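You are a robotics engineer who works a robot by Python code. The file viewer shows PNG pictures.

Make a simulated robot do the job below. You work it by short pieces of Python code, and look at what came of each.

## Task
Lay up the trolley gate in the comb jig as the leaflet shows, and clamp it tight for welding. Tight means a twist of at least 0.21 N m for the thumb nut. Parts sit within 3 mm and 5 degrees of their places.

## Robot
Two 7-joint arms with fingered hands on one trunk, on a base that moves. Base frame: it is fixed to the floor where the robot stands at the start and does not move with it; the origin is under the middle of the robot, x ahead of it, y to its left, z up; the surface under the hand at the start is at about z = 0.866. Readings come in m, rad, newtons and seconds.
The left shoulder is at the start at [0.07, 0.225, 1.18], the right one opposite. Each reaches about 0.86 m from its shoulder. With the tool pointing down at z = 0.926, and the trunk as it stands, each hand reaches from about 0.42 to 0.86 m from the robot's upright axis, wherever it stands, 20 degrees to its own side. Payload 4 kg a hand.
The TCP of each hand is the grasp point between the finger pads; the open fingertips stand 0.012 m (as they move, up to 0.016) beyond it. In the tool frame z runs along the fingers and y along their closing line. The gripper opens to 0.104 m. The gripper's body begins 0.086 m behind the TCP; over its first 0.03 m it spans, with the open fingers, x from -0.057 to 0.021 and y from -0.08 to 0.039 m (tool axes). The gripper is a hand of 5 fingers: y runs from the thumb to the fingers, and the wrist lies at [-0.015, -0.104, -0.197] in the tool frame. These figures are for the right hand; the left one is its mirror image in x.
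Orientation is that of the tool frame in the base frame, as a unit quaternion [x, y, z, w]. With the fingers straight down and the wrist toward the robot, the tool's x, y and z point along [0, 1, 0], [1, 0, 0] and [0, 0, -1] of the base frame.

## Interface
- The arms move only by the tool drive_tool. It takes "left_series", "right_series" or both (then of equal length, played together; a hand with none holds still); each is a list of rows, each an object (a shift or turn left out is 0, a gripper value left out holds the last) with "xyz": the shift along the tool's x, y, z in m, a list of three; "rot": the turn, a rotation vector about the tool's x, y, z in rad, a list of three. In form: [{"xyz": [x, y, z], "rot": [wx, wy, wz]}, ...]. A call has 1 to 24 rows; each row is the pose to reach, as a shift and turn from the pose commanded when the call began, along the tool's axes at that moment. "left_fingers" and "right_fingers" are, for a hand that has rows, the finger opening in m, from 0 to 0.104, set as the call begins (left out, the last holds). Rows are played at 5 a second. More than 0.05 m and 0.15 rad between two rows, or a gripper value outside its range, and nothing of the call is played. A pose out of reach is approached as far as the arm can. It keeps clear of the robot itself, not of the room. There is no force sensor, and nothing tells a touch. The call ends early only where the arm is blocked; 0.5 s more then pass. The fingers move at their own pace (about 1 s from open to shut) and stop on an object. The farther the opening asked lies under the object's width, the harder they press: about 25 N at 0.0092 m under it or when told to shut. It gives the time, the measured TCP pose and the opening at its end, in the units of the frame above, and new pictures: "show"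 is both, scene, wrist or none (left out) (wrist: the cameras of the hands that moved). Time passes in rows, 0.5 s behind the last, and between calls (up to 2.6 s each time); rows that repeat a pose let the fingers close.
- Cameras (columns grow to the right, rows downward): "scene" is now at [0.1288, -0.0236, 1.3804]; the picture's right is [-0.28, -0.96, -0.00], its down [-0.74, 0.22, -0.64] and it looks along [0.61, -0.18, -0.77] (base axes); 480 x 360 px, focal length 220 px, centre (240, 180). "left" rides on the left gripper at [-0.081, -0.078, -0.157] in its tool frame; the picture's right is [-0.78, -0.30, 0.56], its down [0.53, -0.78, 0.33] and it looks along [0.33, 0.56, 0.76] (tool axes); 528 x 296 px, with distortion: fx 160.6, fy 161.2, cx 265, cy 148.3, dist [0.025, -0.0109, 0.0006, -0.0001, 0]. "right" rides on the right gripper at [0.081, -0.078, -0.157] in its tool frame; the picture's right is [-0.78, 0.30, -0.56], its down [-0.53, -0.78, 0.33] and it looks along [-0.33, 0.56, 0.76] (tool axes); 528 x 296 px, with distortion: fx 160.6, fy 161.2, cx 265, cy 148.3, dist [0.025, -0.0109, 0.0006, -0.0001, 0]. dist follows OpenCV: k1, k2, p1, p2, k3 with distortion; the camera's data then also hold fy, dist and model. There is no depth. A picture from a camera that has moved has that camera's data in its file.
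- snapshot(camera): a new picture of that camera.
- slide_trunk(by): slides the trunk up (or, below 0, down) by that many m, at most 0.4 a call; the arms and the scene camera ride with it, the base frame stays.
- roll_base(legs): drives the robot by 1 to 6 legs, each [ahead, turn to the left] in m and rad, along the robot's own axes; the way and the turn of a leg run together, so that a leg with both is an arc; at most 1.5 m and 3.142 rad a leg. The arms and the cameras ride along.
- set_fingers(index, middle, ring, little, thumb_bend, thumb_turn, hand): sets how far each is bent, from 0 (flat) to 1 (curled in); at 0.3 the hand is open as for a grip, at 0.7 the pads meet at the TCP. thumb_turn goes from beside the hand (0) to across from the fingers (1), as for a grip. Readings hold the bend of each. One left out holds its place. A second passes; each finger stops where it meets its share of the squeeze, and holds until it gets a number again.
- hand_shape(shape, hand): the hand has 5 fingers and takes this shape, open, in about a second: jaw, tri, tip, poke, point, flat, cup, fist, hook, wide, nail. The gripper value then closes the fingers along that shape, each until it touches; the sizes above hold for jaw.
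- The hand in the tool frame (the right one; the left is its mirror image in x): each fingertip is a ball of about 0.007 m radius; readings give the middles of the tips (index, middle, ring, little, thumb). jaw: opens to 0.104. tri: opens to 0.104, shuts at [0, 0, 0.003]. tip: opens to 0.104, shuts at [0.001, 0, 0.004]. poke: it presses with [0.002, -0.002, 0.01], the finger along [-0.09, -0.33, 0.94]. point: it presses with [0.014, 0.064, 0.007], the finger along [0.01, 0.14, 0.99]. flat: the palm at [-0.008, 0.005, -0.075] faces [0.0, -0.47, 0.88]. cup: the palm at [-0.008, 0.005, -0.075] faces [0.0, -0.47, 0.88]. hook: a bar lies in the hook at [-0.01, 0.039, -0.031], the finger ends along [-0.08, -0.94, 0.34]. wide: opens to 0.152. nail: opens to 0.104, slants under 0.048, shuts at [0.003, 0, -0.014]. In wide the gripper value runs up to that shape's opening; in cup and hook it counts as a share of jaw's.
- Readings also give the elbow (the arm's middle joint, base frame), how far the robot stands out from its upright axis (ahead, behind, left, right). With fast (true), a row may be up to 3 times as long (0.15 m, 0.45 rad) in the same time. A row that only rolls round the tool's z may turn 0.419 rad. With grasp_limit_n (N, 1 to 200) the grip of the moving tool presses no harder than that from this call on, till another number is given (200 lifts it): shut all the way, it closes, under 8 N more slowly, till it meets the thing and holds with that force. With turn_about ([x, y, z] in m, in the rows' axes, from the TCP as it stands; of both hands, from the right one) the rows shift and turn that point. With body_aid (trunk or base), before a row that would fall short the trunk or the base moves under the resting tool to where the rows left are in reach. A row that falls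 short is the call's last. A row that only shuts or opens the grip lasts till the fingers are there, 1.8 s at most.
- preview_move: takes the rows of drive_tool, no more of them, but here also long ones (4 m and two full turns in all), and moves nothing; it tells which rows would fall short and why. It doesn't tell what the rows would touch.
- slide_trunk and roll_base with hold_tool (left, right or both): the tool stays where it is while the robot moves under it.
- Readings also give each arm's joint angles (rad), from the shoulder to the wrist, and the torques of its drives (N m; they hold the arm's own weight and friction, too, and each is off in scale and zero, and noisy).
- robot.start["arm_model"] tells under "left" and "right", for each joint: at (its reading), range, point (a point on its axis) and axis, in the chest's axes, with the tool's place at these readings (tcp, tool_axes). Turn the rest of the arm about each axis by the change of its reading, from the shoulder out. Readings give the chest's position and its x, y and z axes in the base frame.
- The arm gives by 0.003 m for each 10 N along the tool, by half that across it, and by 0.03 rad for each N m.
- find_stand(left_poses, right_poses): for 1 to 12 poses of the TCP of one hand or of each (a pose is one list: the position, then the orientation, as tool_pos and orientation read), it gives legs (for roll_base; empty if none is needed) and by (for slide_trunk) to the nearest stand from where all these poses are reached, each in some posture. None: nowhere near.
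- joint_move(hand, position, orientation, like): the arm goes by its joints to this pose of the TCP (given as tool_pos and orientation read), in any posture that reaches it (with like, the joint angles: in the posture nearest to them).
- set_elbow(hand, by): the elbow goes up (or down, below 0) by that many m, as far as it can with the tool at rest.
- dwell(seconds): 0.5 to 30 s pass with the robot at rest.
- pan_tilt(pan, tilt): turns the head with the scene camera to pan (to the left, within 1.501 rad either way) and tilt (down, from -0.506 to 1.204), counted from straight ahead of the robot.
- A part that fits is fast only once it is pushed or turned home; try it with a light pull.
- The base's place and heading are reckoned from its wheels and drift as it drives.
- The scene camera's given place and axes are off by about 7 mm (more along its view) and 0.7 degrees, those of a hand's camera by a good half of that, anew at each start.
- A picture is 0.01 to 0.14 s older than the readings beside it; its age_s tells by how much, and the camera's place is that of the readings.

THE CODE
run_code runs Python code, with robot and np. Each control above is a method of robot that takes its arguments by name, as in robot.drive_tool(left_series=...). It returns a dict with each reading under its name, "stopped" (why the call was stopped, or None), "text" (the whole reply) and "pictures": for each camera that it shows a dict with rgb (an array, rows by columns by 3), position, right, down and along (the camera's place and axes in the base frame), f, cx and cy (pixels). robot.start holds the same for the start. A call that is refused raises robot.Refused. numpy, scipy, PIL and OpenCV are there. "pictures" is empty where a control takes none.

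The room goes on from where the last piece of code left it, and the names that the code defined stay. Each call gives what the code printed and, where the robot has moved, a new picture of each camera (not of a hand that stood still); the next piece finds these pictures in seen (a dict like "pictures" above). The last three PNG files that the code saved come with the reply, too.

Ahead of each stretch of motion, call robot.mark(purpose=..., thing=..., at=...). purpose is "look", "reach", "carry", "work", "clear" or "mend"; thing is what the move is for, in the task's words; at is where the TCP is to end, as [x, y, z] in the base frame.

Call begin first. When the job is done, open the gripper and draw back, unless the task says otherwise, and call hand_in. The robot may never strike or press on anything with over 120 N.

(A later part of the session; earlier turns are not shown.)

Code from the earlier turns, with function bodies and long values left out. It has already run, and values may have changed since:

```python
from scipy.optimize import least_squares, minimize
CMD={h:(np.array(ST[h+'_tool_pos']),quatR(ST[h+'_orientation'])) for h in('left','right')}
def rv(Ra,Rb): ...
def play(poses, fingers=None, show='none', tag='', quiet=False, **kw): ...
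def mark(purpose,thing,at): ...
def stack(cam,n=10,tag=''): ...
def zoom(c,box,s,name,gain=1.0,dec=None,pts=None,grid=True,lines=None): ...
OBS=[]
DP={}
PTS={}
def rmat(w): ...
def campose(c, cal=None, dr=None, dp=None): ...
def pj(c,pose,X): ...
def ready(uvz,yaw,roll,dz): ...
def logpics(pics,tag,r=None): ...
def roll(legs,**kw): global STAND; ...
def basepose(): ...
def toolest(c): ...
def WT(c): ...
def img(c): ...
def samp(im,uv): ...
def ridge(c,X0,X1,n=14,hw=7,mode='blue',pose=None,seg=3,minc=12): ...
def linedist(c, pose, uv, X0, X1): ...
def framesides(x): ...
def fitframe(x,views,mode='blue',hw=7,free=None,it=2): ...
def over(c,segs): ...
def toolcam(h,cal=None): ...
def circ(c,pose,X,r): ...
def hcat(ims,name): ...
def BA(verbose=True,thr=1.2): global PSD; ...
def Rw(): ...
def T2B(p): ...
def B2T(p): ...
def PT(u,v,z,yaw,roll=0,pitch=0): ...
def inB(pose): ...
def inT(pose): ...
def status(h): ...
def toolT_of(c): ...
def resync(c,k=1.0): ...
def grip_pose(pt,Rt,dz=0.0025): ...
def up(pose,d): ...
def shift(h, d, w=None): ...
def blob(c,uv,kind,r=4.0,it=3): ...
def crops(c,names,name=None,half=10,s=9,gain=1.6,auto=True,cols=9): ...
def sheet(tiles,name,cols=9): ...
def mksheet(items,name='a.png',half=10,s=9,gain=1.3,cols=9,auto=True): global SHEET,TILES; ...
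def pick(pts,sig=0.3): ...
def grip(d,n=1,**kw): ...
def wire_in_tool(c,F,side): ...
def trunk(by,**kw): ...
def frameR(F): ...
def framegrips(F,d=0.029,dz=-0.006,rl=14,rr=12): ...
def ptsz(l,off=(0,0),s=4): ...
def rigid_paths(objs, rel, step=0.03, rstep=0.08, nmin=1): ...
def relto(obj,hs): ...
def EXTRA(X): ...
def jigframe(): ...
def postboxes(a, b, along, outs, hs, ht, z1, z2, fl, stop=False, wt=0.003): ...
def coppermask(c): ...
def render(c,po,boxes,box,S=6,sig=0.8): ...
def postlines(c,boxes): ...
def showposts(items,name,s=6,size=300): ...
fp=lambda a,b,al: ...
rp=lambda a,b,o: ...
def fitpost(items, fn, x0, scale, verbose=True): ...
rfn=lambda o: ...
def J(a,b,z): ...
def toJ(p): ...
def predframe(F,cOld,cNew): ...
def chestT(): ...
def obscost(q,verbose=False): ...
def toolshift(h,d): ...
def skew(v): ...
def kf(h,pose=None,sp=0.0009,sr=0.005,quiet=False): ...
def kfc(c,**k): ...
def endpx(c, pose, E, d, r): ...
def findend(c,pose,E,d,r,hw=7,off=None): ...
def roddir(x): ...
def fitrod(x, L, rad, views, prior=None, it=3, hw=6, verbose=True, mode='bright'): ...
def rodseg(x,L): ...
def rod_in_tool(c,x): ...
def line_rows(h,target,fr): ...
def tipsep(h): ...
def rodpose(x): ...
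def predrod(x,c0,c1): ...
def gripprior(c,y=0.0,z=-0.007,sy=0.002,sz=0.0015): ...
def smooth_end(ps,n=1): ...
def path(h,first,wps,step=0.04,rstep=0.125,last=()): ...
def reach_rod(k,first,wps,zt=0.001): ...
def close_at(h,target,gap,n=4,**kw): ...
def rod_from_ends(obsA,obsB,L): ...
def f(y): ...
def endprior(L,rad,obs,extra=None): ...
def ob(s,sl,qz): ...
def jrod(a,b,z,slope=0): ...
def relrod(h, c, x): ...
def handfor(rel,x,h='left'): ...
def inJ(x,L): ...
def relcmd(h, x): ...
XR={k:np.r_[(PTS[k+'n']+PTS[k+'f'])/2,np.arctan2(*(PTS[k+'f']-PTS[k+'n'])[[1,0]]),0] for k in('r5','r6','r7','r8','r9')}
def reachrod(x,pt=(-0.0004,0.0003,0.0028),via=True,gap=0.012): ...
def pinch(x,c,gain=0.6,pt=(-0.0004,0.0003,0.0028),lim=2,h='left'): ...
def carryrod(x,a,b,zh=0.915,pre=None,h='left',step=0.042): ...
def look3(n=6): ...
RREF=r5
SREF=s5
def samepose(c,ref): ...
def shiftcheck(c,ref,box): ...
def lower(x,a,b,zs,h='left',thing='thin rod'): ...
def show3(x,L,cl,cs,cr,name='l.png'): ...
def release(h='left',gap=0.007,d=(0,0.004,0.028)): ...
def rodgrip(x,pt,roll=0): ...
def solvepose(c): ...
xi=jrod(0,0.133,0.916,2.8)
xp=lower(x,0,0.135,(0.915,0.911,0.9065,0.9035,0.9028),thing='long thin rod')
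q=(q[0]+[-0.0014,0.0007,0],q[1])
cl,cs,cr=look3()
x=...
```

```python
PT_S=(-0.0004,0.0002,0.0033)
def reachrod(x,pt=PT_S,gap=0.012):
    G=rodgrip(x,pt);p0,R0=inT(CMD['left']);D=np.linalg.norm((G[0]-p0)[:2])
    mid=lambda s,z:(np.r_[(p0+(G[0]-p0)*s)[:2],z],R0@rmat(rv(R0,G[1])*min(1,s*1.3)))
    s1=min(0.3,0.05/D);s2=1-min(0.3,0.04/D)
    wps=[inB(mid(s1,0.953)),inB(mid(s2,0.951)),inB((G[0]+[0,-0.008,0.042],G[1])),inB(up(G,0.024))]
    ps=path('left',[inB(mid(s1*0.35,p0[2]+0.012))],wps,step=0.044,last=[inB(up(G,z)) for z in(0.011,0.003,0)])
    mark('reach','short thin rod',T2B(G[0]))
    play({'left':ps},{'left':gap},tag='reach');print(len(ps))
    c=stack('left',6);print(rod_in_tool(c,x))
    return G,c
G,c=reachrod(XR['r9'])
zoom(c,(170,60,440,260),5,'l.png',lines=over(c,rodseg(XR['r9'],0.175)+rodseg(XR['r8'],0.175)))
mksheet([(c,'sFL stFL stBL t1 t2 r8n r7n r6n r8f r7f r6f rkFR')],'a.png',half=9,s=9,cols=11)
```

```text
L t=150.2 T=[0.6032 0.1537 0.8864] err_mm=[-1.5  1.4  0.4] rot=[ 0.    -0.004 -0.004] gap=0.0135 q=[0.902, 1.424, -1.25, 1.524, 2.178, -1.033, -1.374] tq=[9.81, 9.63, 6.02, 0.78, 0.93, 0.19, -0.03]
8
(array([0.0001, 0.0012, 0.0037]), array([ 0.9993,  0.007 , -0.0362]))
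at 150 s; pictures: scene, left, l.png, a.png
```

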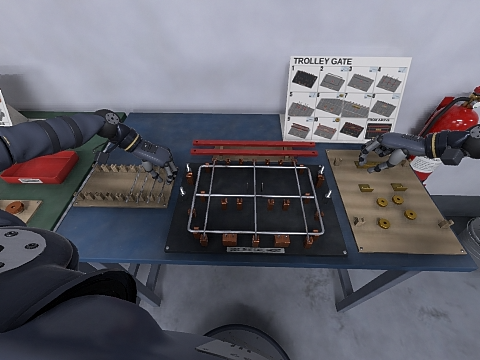

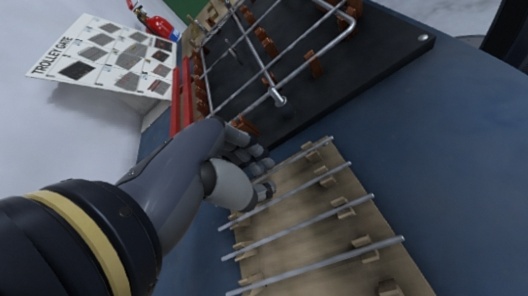

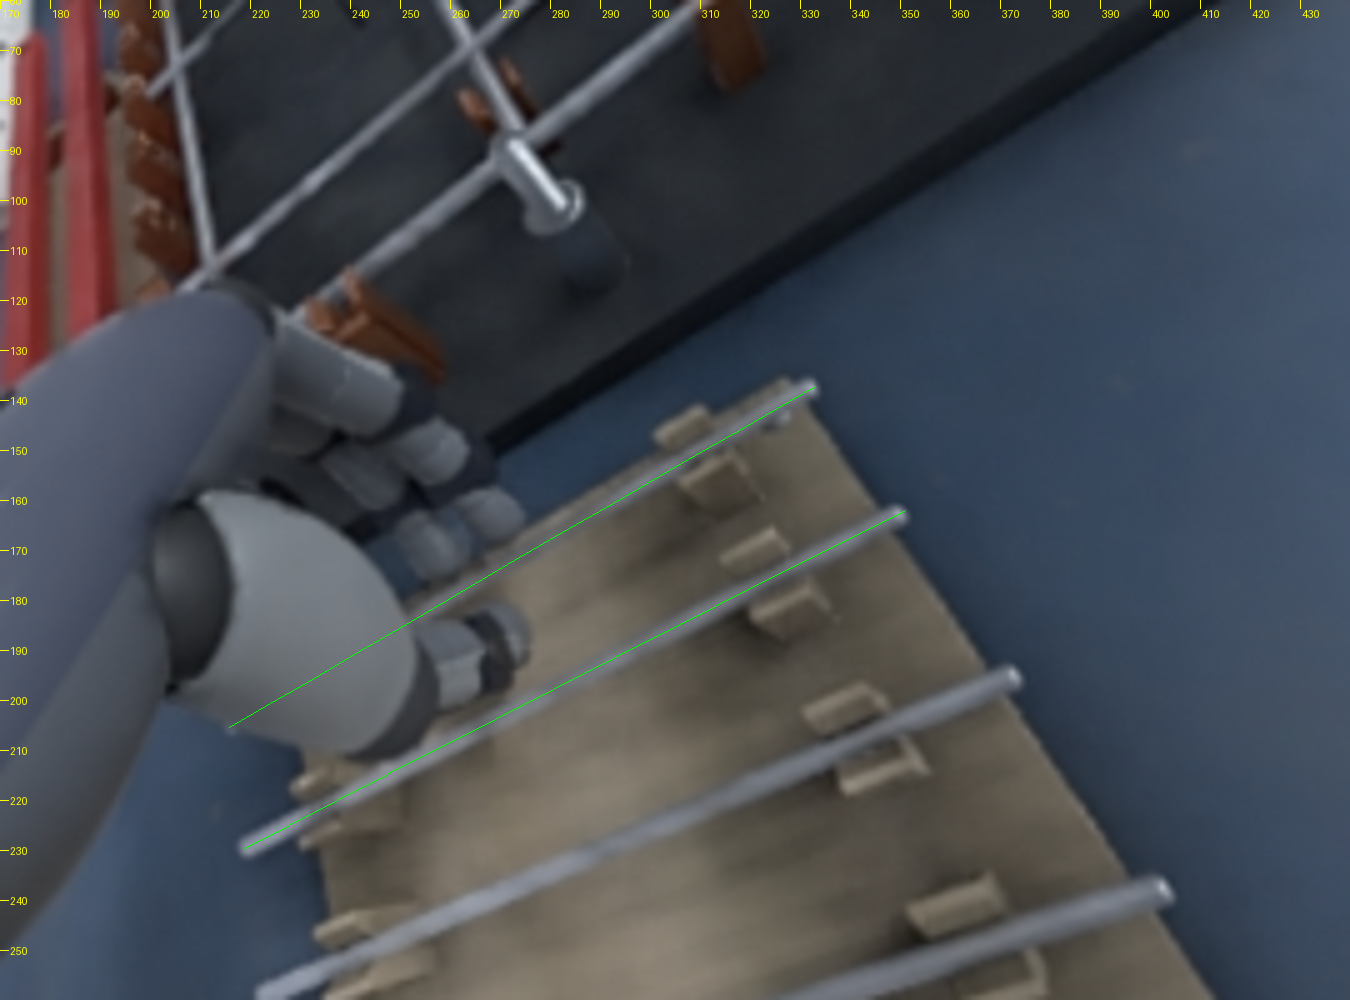

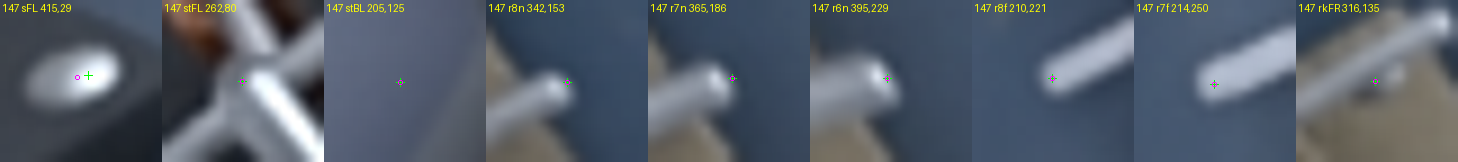

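```python
AS=0.0575
def pinch(x,c,gain=(0.5,0.6,0.35),pt=PT_S,lim=2,h='left'):
    pc,d=rod_in_tool(c,x);e=(pc-np.array(pt))*np.array(gain)
    p,R=CMD[h];tgt=(p+R@e,R);print('corr',np.round(e*1000,1))
    close_at(h,tgt,0.0,n=3,grasp_limit_n=lim)
def fitshort(xp,cl,cs,cr,endR=(1,-1),endL=(-1,),hw=5):
    return fitrod(xp,0.175,0.002,[(cl,[(-0.08,-0.065),(-0.045,-0.02)],list(endL)),(cs,[(-0.075,-0.02)],[]),(cr,[(-0.08,-0.03),(0.05,0.08)],list(endR))],it=3,hw=hw,prior=gripprior(cl,0,0.0025,0.0012,0.0015))
def hoverlook(xp,L=0.175):
    cl,cs,cr=look3();print(shiftcheck(cr,RREF,(100,190,240,290)),shiftcheck(cs,SREF,(340,180,470,260)));samepose(cr,RREF);samepose(cs,SREF)
    x=fitshort(xp,cl,cs,cr);print(inJ(x,L));print(rod_in_tool(cl,x));show3(x,L,cl,cs,cr,'a.png')
    A=zoom(cl,(180,90,380,230),5,None,lines=over(cl,rodseg(x,L)));B=zoom(cr,(80,20,250,160),5,None,lines=over(cr,rodseg(x,L)),gain=1.3);hcat([A,B],'l.png')
    return x,cl,cs,cr
pinch(XR['r9'],c)
if 0.0140<tipsep('left')<0.0175:
    xp=carryrod(XR['r9'],AS,-0.09,zh=0.916)
    x,cl,cs,cr=hoverlook(xp)
```

```text
corr [0.2 0.6 0.1]
L t=151.7 T=[0.6053 0.1519 0.8859] err_mm=[0.4 0.2 0.1] rot=[ 0.    -0.004 -0.004] gap=0.0035 q=[0.902, 1.422, -1.25, 1.524, 2.176, -1.033, -1.372] tq=[8.72, 9.68, 5.48, 0.03, 0.69, 0.03, -0.11]
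sep 0.01635 [[-9.4, 7.7, 4.1], [8.6, 8.4, 4.1], [-0.2, -8.3, 2.1]]
L t=155.3 T=[ 0.6014 -0.225   0.9186] err_mm=[ 0.5  0.3 -0.5] rot=[ 0.    -0.004 -0.005] gap=0.0 q=[1.243, 0.628, -1.41, 1.463, 1.614, -0.923, -0.456] tq=[17.83, 2.37, 6.58, 2.29, 0.66, 0.66, -0.04]
15 sep 0.01115
[-0.01  0.05] [-0.44  0.38]
  lines [(150, 3, -0.03, 0.06)] ends [(148, -1, -0.5), (150, 1, -0.05), (150, -1, 3.89)]
('ends J', array([-29.4, -86. , 918.7]), array([145.3, -94. , 915.5]), 'centre', array([ 58. , -90. , 917.1]))
(array([-0.0007, -0.0002,  0.0006]), array([ 0.9986,  0.0507, -0.0177]))
at 155 s; pictures: scene, left, a.png, l.png
```

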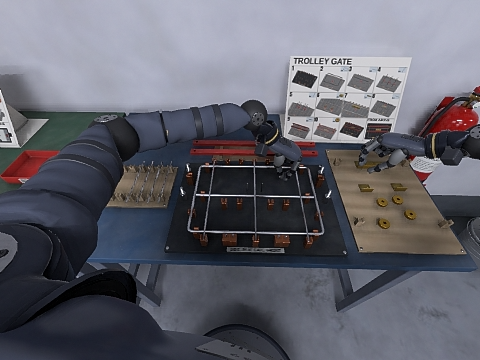

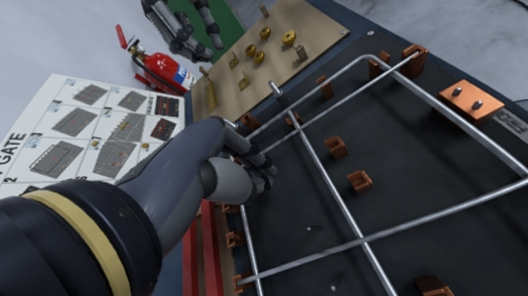

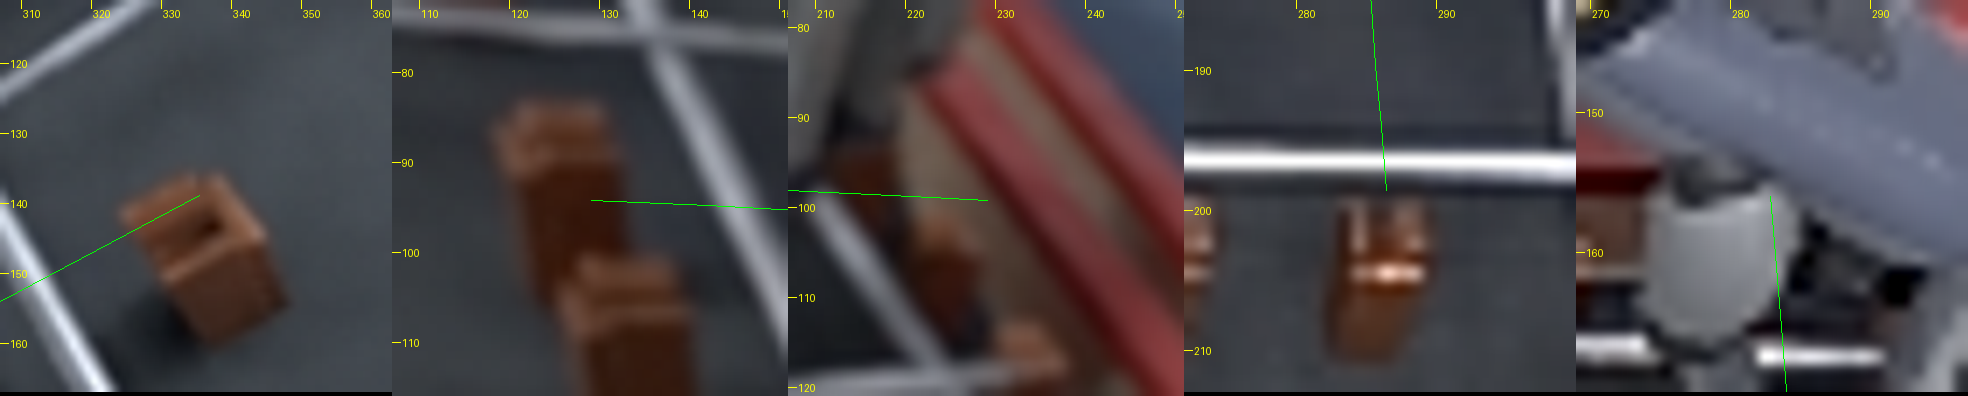

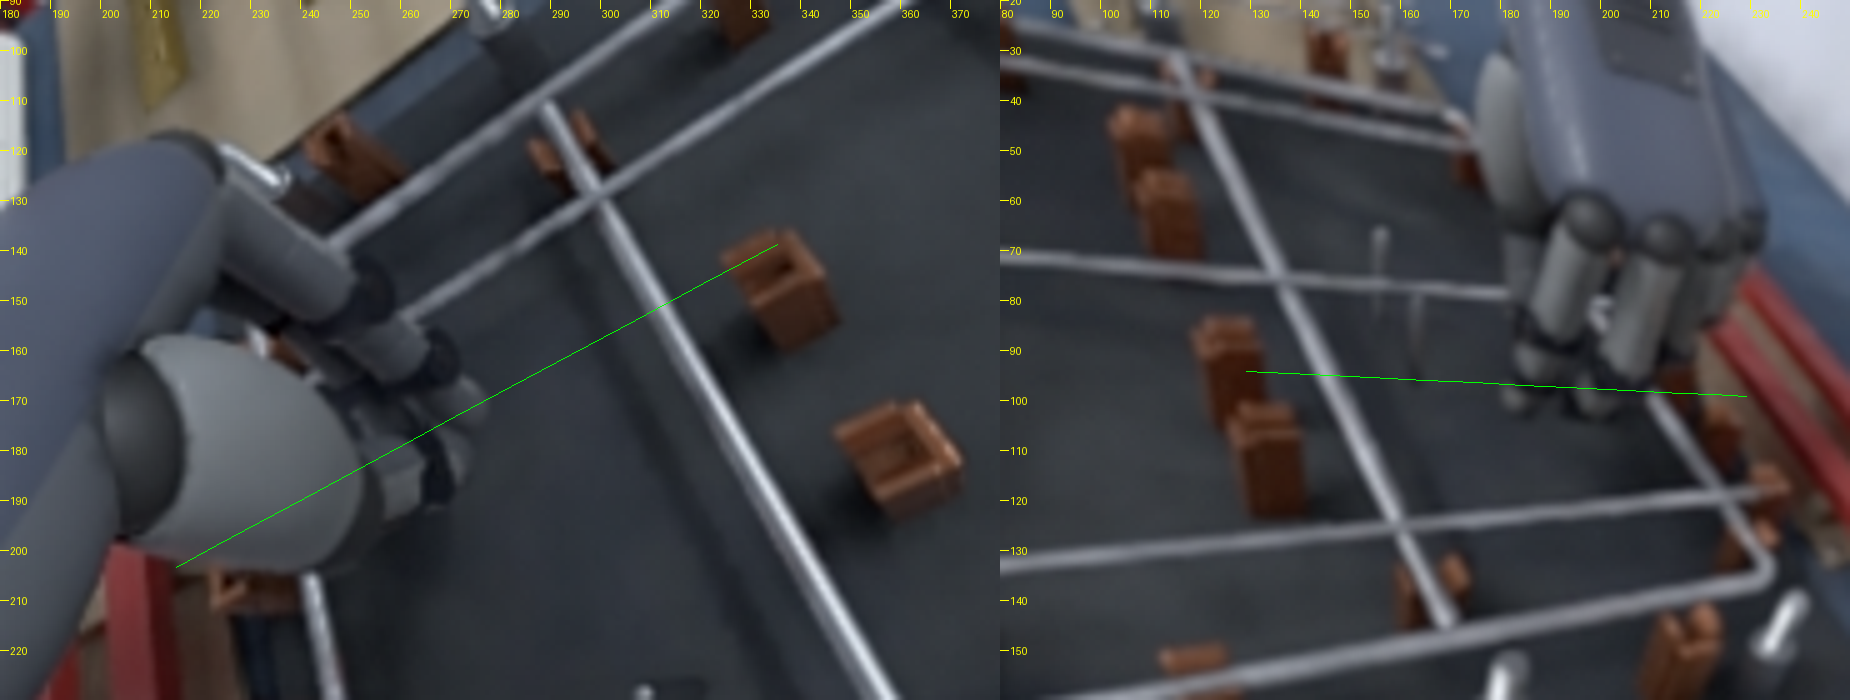

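```python
zoom(cs,(100,140,260,260),9,'s.png',lines=over(cs,sum([rodseg(XR[k],0.175) for k in('r9',)],[])))
A=zoom(cs,(110,150,190,220),12,None);B=zoom(SREF,(110,150,190,220),12,None);hcat([A,B],'a.png')
```

```text
at 155 s; pictures: s.png, a.png
```

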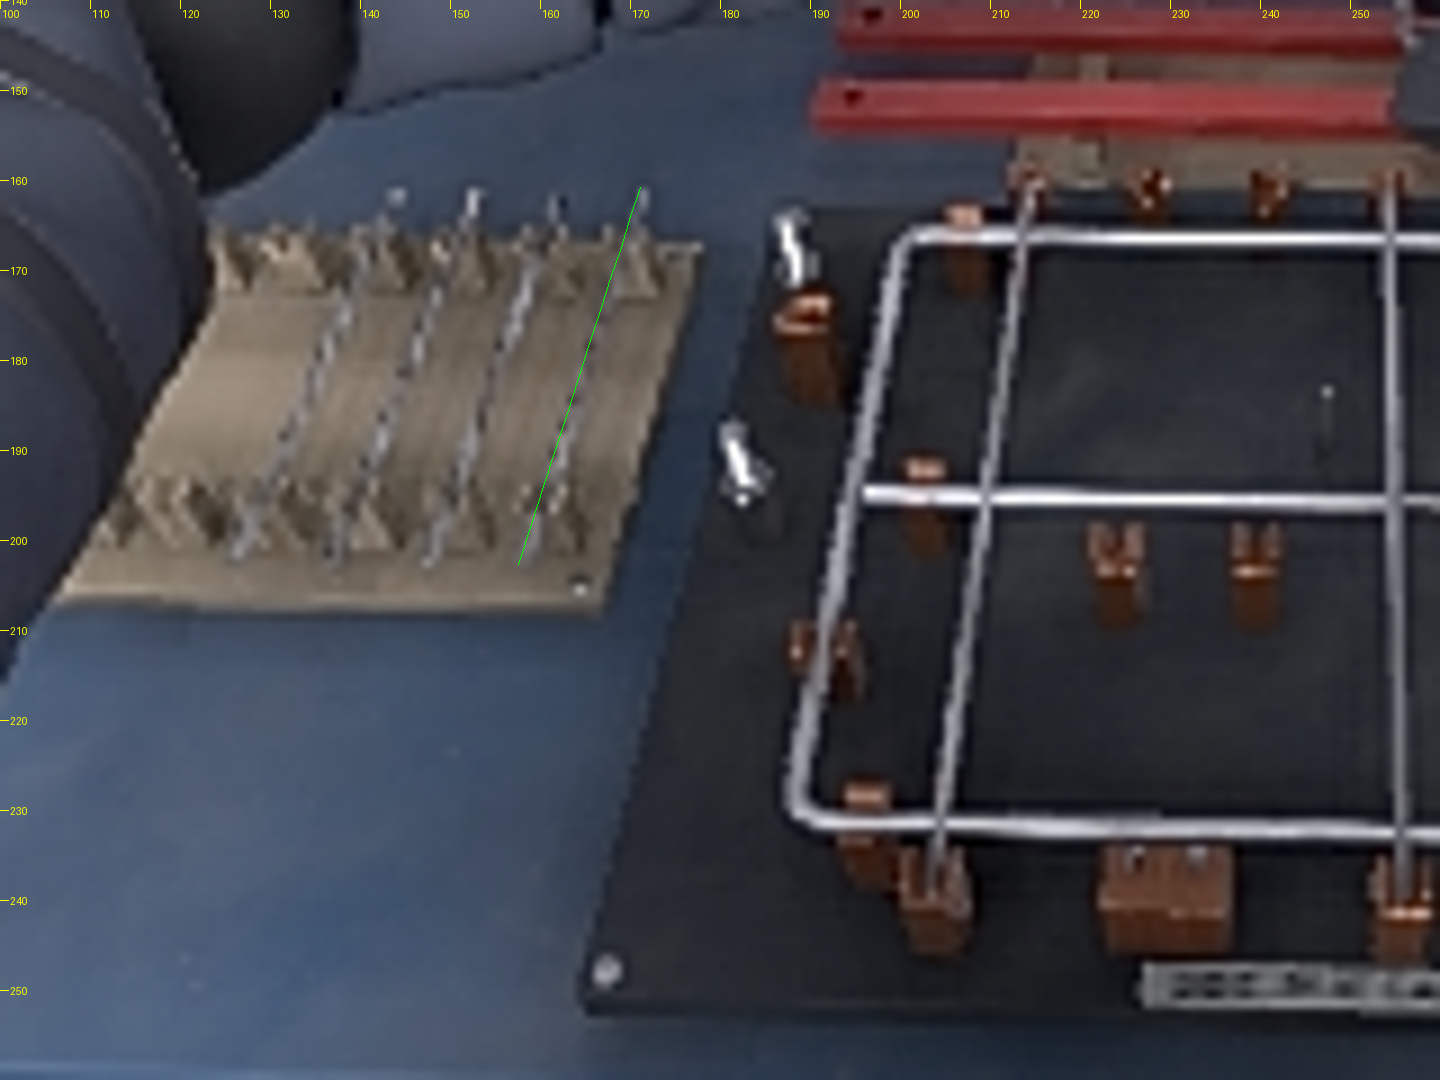

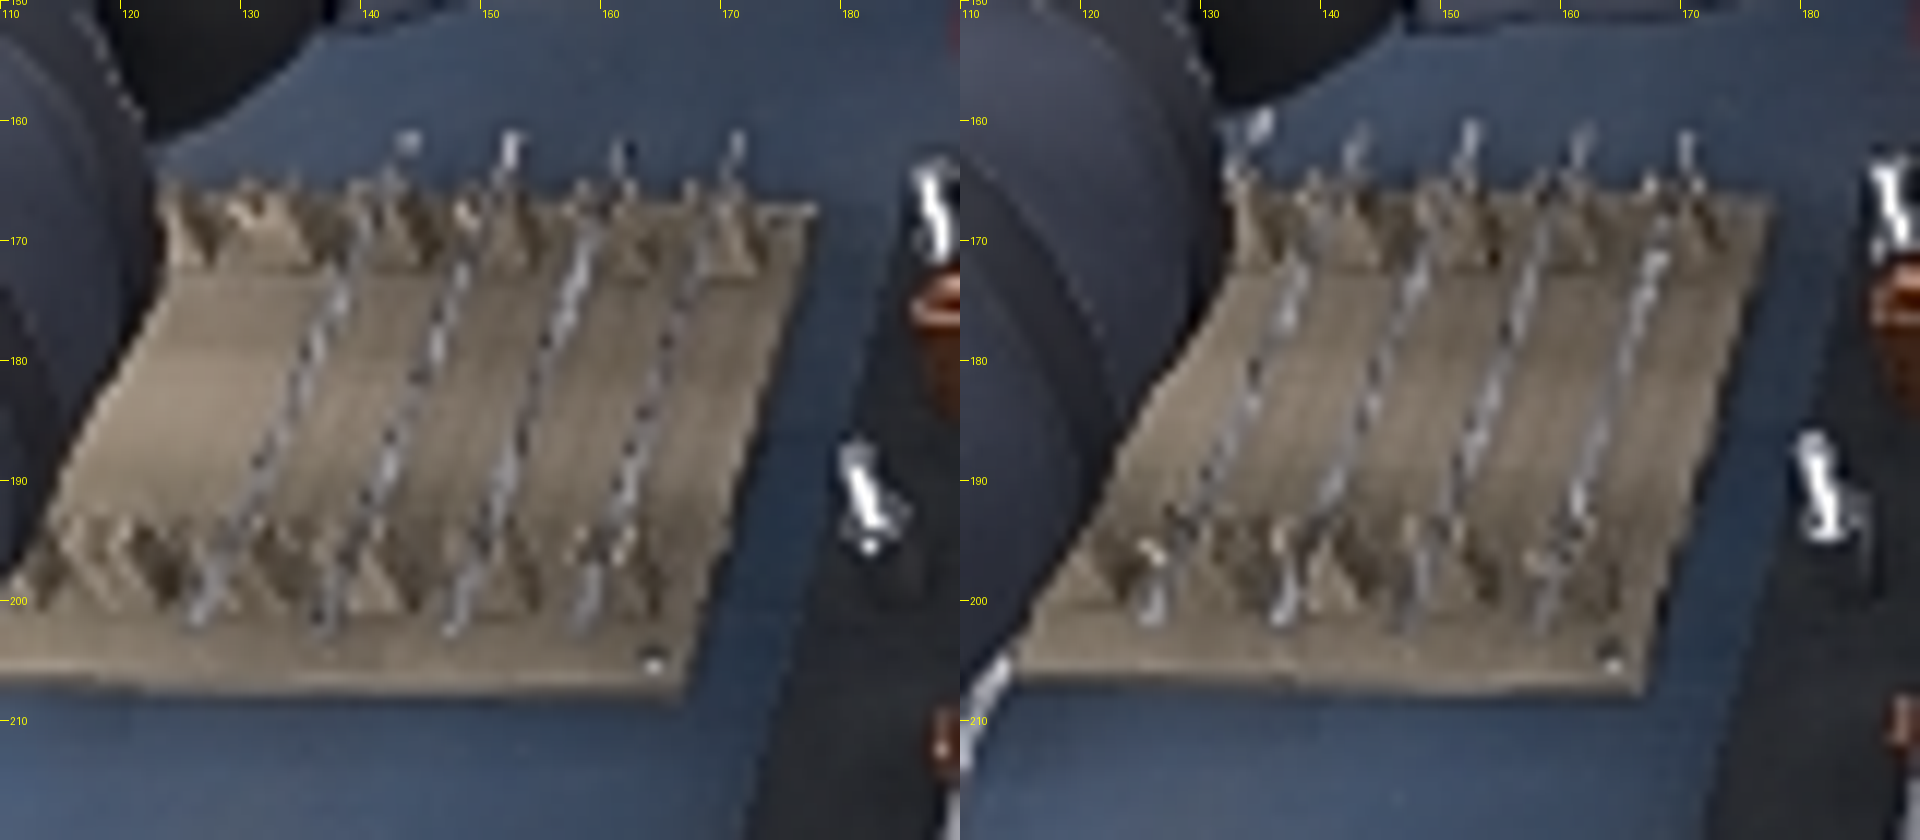

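```python
PT_S=(-0.0004,0.0002,0.0025)
XR['r9']=XR['r9']+np.array([0,-0.0008,0,0,0])
_mark=mark
def reachrod(x,pt=PT_S,gap=0.010,purpose='reach'):
    G=rodgrip(x,pt);p0,R0=inT(CMD['left']);D=np.linalg.norm((G[0]-p0)[:2])
    mid=lambda s,z:(np.r_[(p0+(G[0]-p0)*s)[:2],z],R0@rmat(rv(R0,G[1])*min(1,s*1.3)))
    s1=min(0.3,0.05/D);s2=1-min(0.3,0.04/D)
    wps=[inB(mid(s1,0.953)),inB(mid(s2,0.951)),inB((G[0]+[0,-0.008,0.042],G[1])),inB(up(G,0.024))]
    ps=path('left',[inB(mid(s1*0.35,p0[2]+0.012))],wps,step=0.044,last=[inB(up(G,z)) for z in(0.011,0.003,0)])
    mark(purpose,'short thin rod',T2B(G[0]))
    play({'left':ps},{'left':gap},tag='reach');print(len(ps))
    c=stack('left',6);print(rod_in_tool(c,x))
    return G,c
G,c=reachrod(XR['r9'],purpose='mend')
s=stack('scene',6)
zoom(c,(200,110,380,240),8,'l.png',lines=over(c,rodseg(XR['r9'],0.175)+rodseg(XR['r8'],0.175)))
mksheet([(c,'sFL stFL r8n r7n r6n r8f r7f r6f')],'a.png',half=9,s=9,cols=11)
```

```text
L t=158.4 T=[0.6062 0.1539 0.885 ] err_mm=[ 1.6  2.4 -0.2] rot=[-0.004 -0.    -0.002] gap=0.0099 q=[0.909, 1.417, -1.257, 1.511, 2.182, -1.037, -1.377] tq=[9.04, 8.37, 5.96, 0.56, 1.1, 0.1, -0.12]
13
(array([-0.0024,  0.0019,  0.0021]), array([ 0.9992,  0.0087, -0.0388]))
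at 158 s; pictures: scene, left, l.png, a.png
```

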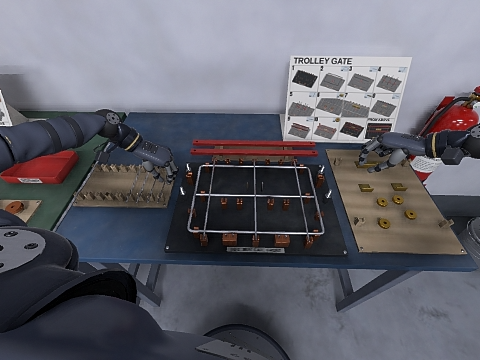

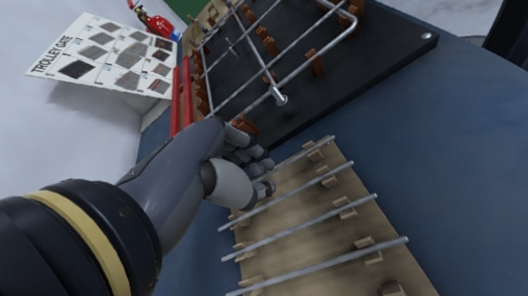

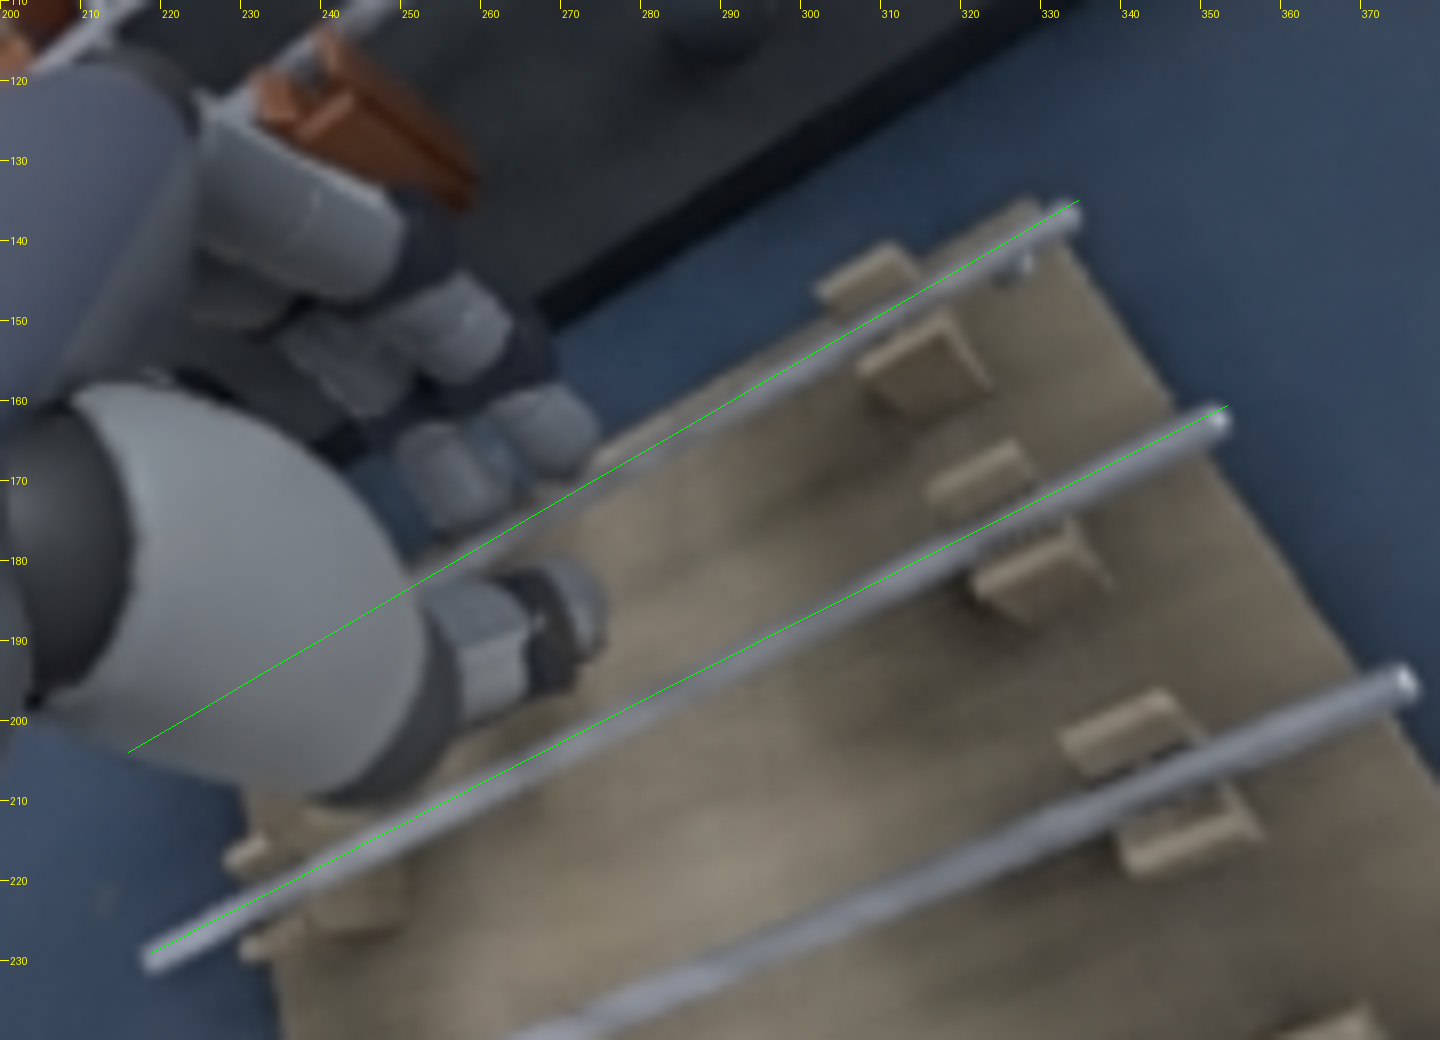

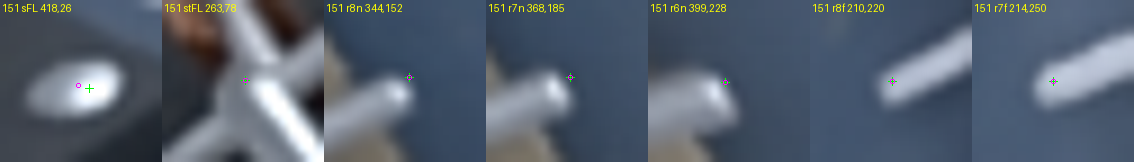

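```python
pick([(74,90),(242,88),(403,93),(558,94),(720,100),(888,92),(1046,93)],0.5);solvepose(c)
def fitrack(k,c,L=0.175):
    return fitrod(XR[k],L,0.002,[(c,[(-0.085,-0.02)],[-1])],it=3,hw=5,prior=lambda y:np.array([(y[2]-0.8826)/0.0001,y[4]/0.001,(y[3]+0.005)/0.01]))
x9=fitrack('r9',c);print(x9,rod_in_tool(c,x9));print(toolT_of(c)[0],inT(CMD['left'])[0])
```

```text
151 dp [-1.2 -0.8 -0.2 -0.2 -0.1  0.2] res [[0.1, 0.4], [-0.3, 0.2], [0.0, -0.4], [0.7, -0.3], [-0.1, 0.0], [-0.2, -0.1], [0.1, -0.0]]
  lines [(151, 8, -0.04, 0.38)] ends [(151, -1, -0.0)]
[ 0.604   0.1499  0.8826 -0.0149  0.    ] (array([-0.0015,  0.0025,  0.002 ]), array([ 0.9991,  0.0177, -0.0387]))
[0.6055 0.1524 0.8845] [0.6047 0.1515 0.8852]
at 158 s; pictures: none, as the robot has not moved
```

```python
XR['r9']=x9
def pinch(x,c,gain=(0.8,0.8,0.7),pt=PT_S,lim=2,h='left',n=4):
    pc,d=rod_in_tool(c,x);e=(pc-np.array(pt))*np.array(gain)
    p,R=CMD[h];tgt=(p+R@e,R);print('corr',np.round(e*1000,1))
    close_at(h,tgt,0.0,n=n,grasp_limit_n=lim)
def lift(x,zs=(0.004,0.014),h='left'):
    p,R=CMD[h];mark('carry','short thin rod',p+[0,0,zs[-1]])
    play({h:[(p+[0,0,z],R) for z in zs]},tag='lift');y=x.copy();y[2]+=zs[-1];print('sep',tipsep(h));return y
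pinch(x9,c)
c1=stack('left',4)
y=lift(x9)
c2=stack('left',4)
hcat([zoom(c1,(220,110,360,220),6,None,lines=over(c1,rodseg(x9,0.175))),zoom(c2,(220,110,360,220),6,None,lines=over(c2,rodseg(y,0.175)))],'l.png')
```

```text
corr [-0.9  1.8 -0.4]
L t=159.4 T=[0.605  0.151  0.8836] err_mm=[ 1.2  1.4 -2. ] rot=[-0.004 -0.    -0.002] gap=0.0016 q=[0.908, 1.415, -1.257, 1.517, 2.178, -1.031, -1.37] tq=[9.3, 8.81, 5.94, 0.65, 1.14, 0.15, -0.09]
sep 0.016050000000000002 [[-7.8, 6.9, 4.0], [8.5, 5.8, 3.9], [-0.1, -9.7, 3.2]]
L t=160.2 T=[0.6049 0.1498 0.8995] err_mm=[ 1.   0.1 -0.1] rot=[-0.004 -0.002 -0.002] gap=0.002 q=[0.925, 1.431, -1.239, 1.536, 2.171, -1.058, -1.344] tq=[9.88, 9.33, 6.18, 0.92, 1.03, 0.06, -0.05]
sep 0.016050000000000002
at 160 s; pictures: scene, left, l.png
```

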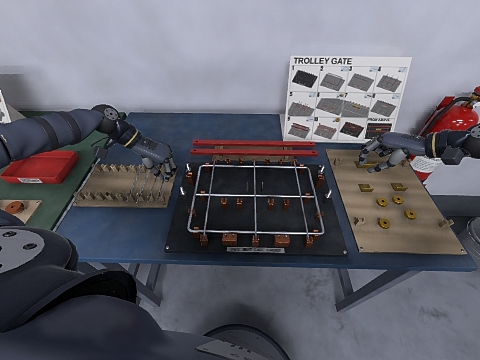

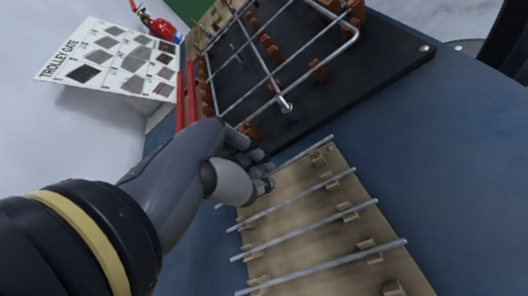

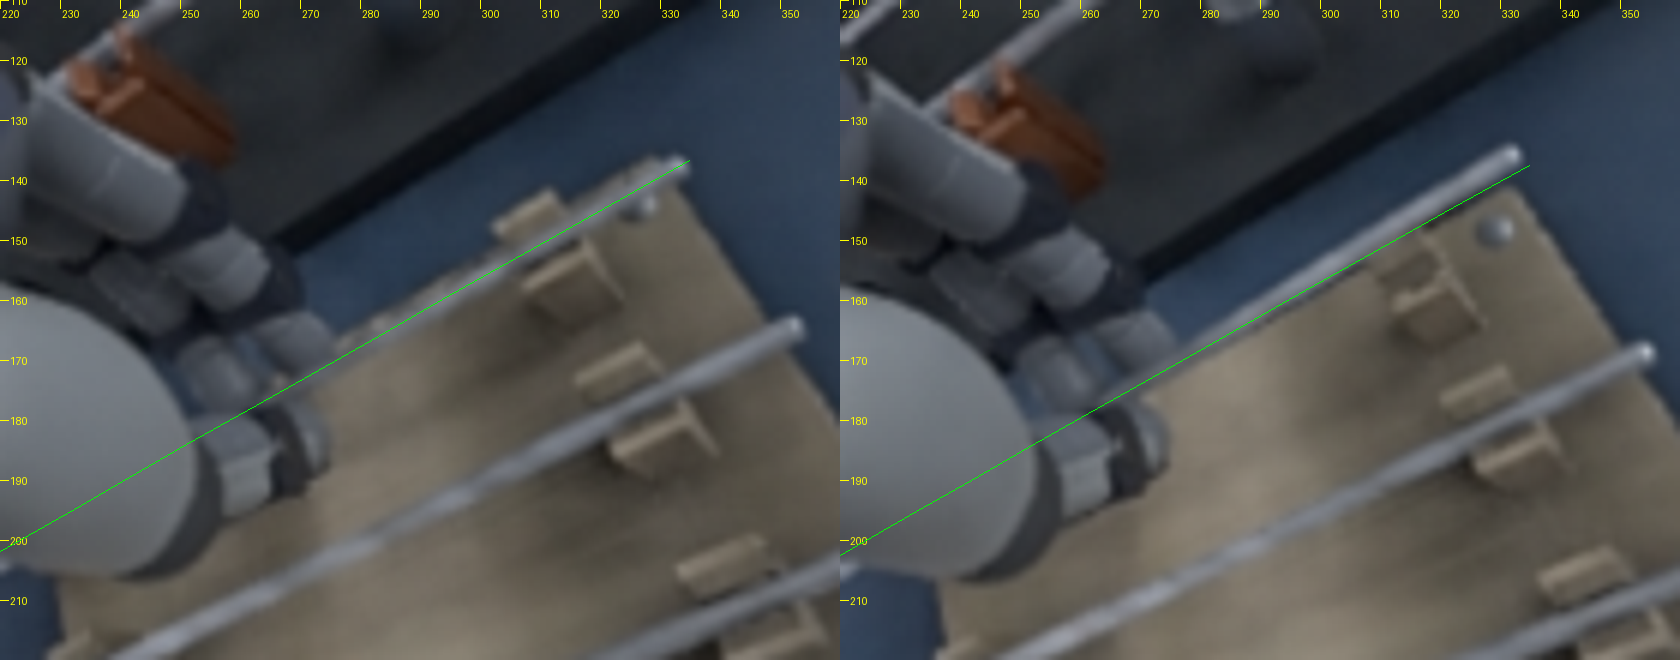

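```python
def carry2(x,a,b,zh=0.916,h='left',step=0.043,thing='short thin rod'):
    rel=relcmd(h,x);T_=jrod(a,b,zh)
    def at(s,z): 
        y=x+(T_-x)*s;y[2]=z;y[3:]=x[3:]+(T_[3:]-x[3:])*min(1,s*2);return handfor(rel,y,h)
    D=np.linalg.norm((T_-x)[:2])
    first=[at(0.001/D,x[2]+0.012),at(0.008/D,x[2]+0.034)]
    wps=[at(0.030/D,0.946),at(1-min(0.3,0.035/D),0.945 if b>0.05 else 0.935),at(1-0.008/D,zh+0.008)]
    ps=path(h,first,wps,step=step,last=[at(1-0.001/D,zh+0.002),at(1,zh)])
    mark('carry',thing,ps[-1][0]);play({h:ps},tag='hover');print(len(ps),'sep',tipsep(h))
    return T_
xp=carry2(y,AS,-0.09)
x,cl,cs,cr=hoverlook(xp)
```

```text
L t=163.2 T=[ 0.6007 -0.2246  0.9184] err_mm=[ 0.7  0.6 -0.6] rot=[-0.002 -0.    -0.004] gap=0.0021 q=[1.232, 0.63, -1.391, 1.464, 1.604, -0.932, -0.445] tq=[17.53, 2.42, 6.49, 2.36, 0.66, 0.79, -0.05]
13 sep 0.016050000000000002
[-0.17  0.16] [-0.48  0.41]
  lines [(155, 6, 0.09, 0.09), (156, 6, -0.34, 0.13), (157, 9, -0.02, 0.36)] ends [(155, -1, -0.09), (157, 1, -0.07), (157, -1, 0.09)]
('ends J', array([-29.2, -91.9, 918.9]), array([145.7, -86. , 917.3]), 'centre', array([ 58.2, -88.9, 918.1]))
(array([-0.    , -0.0009, -0.    ]), array([ 0.9994, -0.0178, -0.0308]))
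at 163 s; pictures: scene, left, a.png, l.png
```

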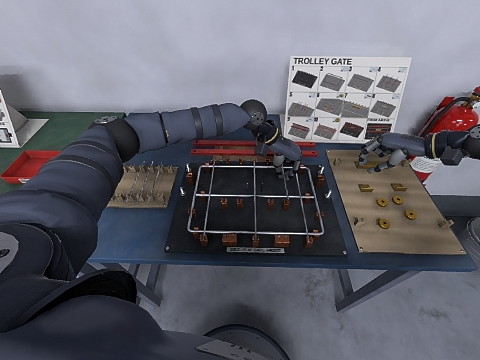

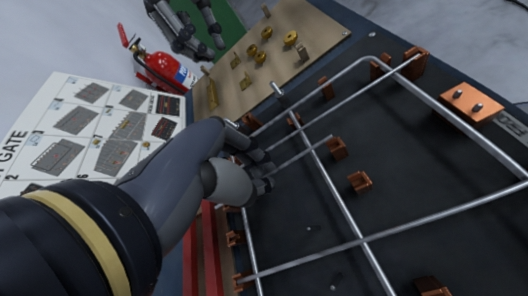

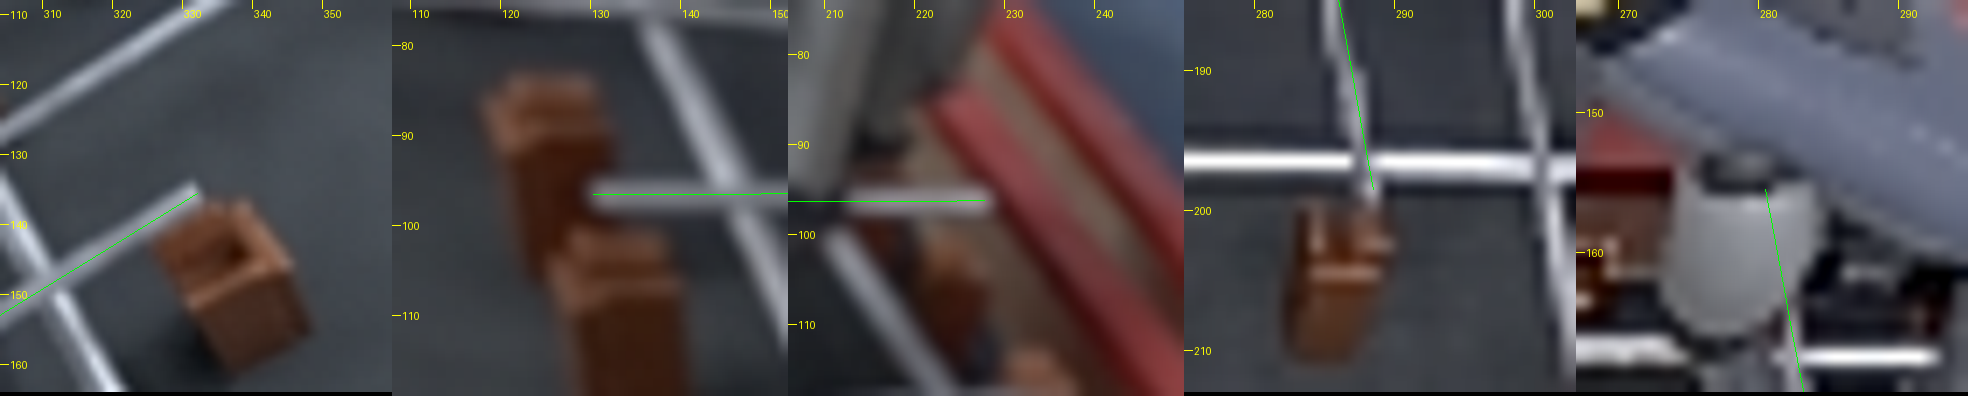

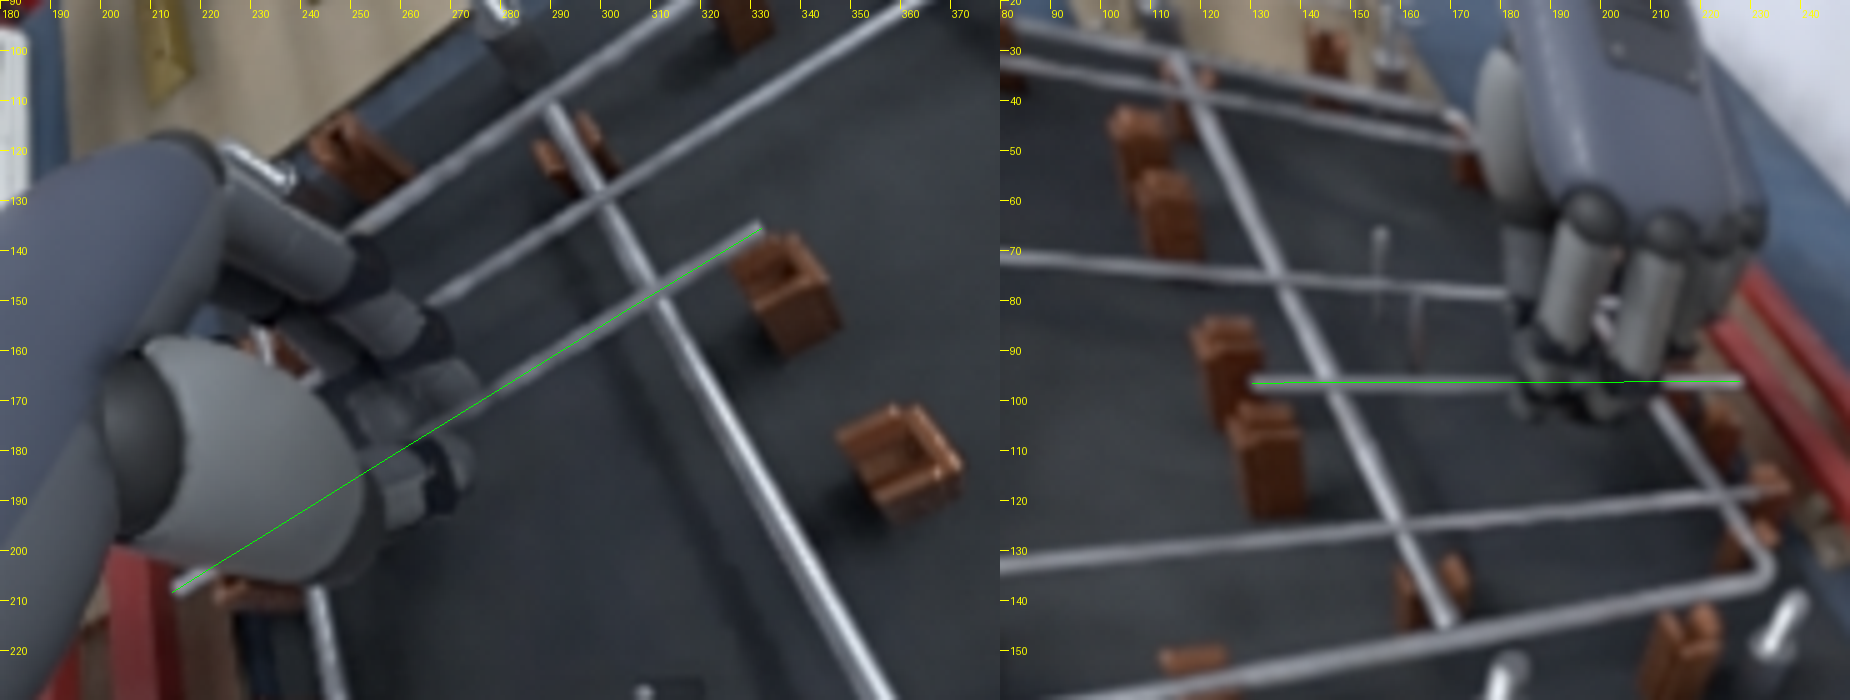

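```python
def fixstatic(cs,cr):
    for c,ref,box in((cr,RREF,(100,190,240,290)),(cs,SREF,(340,180,470,260))):
        t=shiftcheck(c,ref,box);samepose(c,ref);c['cx']=ref['cx']+float(t[0]);c['cy']=ref['cy']+float(t[1])
def hoverlook(xp,L=0.175,endR=(1,-1),name='a.png',big=True):
    cl,cs,cr=look3();fixstatic(cs,cr)
    x=fitshort(xp,cl,cs,cr,endR=endR);print(inJ(x,L));print(rod_in_tool(cl,x));show3(x,L,cl,cs,cr,name)
    if big:
        A=zoom(cl,(180,90,380,230),5,None,lines=over(cl,rodseg(x,L)));B=zoom(cr,(80,20,250,160),5,None,lines=over(cr,rodseg(x,L)),gain=1.3);hcat([A,B],'l.png')
    return x,cl,cs,cr
fixstatic(cs,cr);x=fitshort(x,cl,cs,cr);print(inJ(x,.175))
def seatshort(x,b):
    xp=lower(x,AS,b,(0.913,0.907,0.9015,0.8985,0.8975),thing='short thin rod')
    cl,cs,cr=look3();fixstatic(cs,cr)
    x=fitrod(xp,0.175,0.002,[(cl,[(-0.045,-0.02)],[-1]),(cs,[(-0.045,-0.02)],[]),(cr,[(-0.045,-0.03),(0.04,0.05)],[])],it=3,hw=4,prior=gripprior(cl,0,0.0015,0.0012,0.002))
    print(inJ(x,.175));print(rod_in_tool(cl,x));show3(x,.175,cl,cs,cr,'a.png')
    a_,b_=[toJ(e) for e in rodseg(x,0.175)[0]]
    if max(abs(a_[1]-b),abs(b_[1]-b))<0.003 and max(a_[2],b_[2])<0.9015:
        release(gap=0.008);cl,cs,cr=look3();fixstatic(cs,cr)
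        x=fitrod(jrod(AS,b,0.8965),0.175,0.002,[(cl,[(-0.045,-0.02)],[]),(cs,[(-0.045,-0.01)],[]),(cr,[(-0.045,0.05)],[])],it=3,hw=3);print(inJ(x,.175));show3(x,0.175,cl,cs,cr)
        return True
    return False
print(seatshort(x,-0.09))
```

```text
lines [(155, 6, -0.11, 0.15), (156, 6, 0.12, 0.14), (157, 9, -0.13, 0.35)] ends [(155, -1, -0.17), (157, 1, -0.11), (157, -1, 0.17)]
('ends J', array([-29.1, -92. , 919. ]), array([145.8, -86.1, 917.8]), 'centre', array([ 58.3, -89. , 918.4]))
L t=164.4 T=[ 0.6002 -0.2268  0.8986] err_mm=[ 1.1 -0.8  0.6] rot=[-0.     0.001 -0.003] gap=0.0021 q=[1.196, 0.609, -1.393, 1.428, 1.604, -0.915, -0.51] tq=[17.87, 1.39, 6.32, 2.26, 0.68, 0.81, -0.06]
sep 0.016050000000000002
  lines [(158, 3, 0.08, 0.04), (159, 3, -0.25, 0.07), (160, 6, -0.04, 0.15)] ends [(158, -1, -0.0)]
('ends J', array([-30.3, -91.7, 898.5]), array([144.7, -91.2, 899. ]), 'centre', array([ 57.2, -91.5, 898.7]))
(array([-0.0006, -0.0008,  0.    ]), array([ 0.9991, -0.0191, -0.0369]))
L t=166.1 T=[ 0.5986 -0.2228  0.9265] err_mm=[-0.5 -0.7  0.5] rot=[-0.    -0.001 -0.001] gap=0.0068 q=[1.262, 0.641, -1.408, 1.484, 1.634, -0.941, -0.468] tq=[17.74, 1.52, 6.71, 1.66, 0.79, 0.62, -0.11]
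  lines [(161, 3, 0.09, 0.06), (162, 4, -0.18, 0.09), (163, 11, 0.02, 0.1)] ends []
('ends J', array([-30. , -90.7, 897.6]), array([145. , -90.7, 895.9]), 'centre', array([ 57.5, -90.7, 896.7]))
True
at 166 s; pictures: scene, left, a.png, l.png
```

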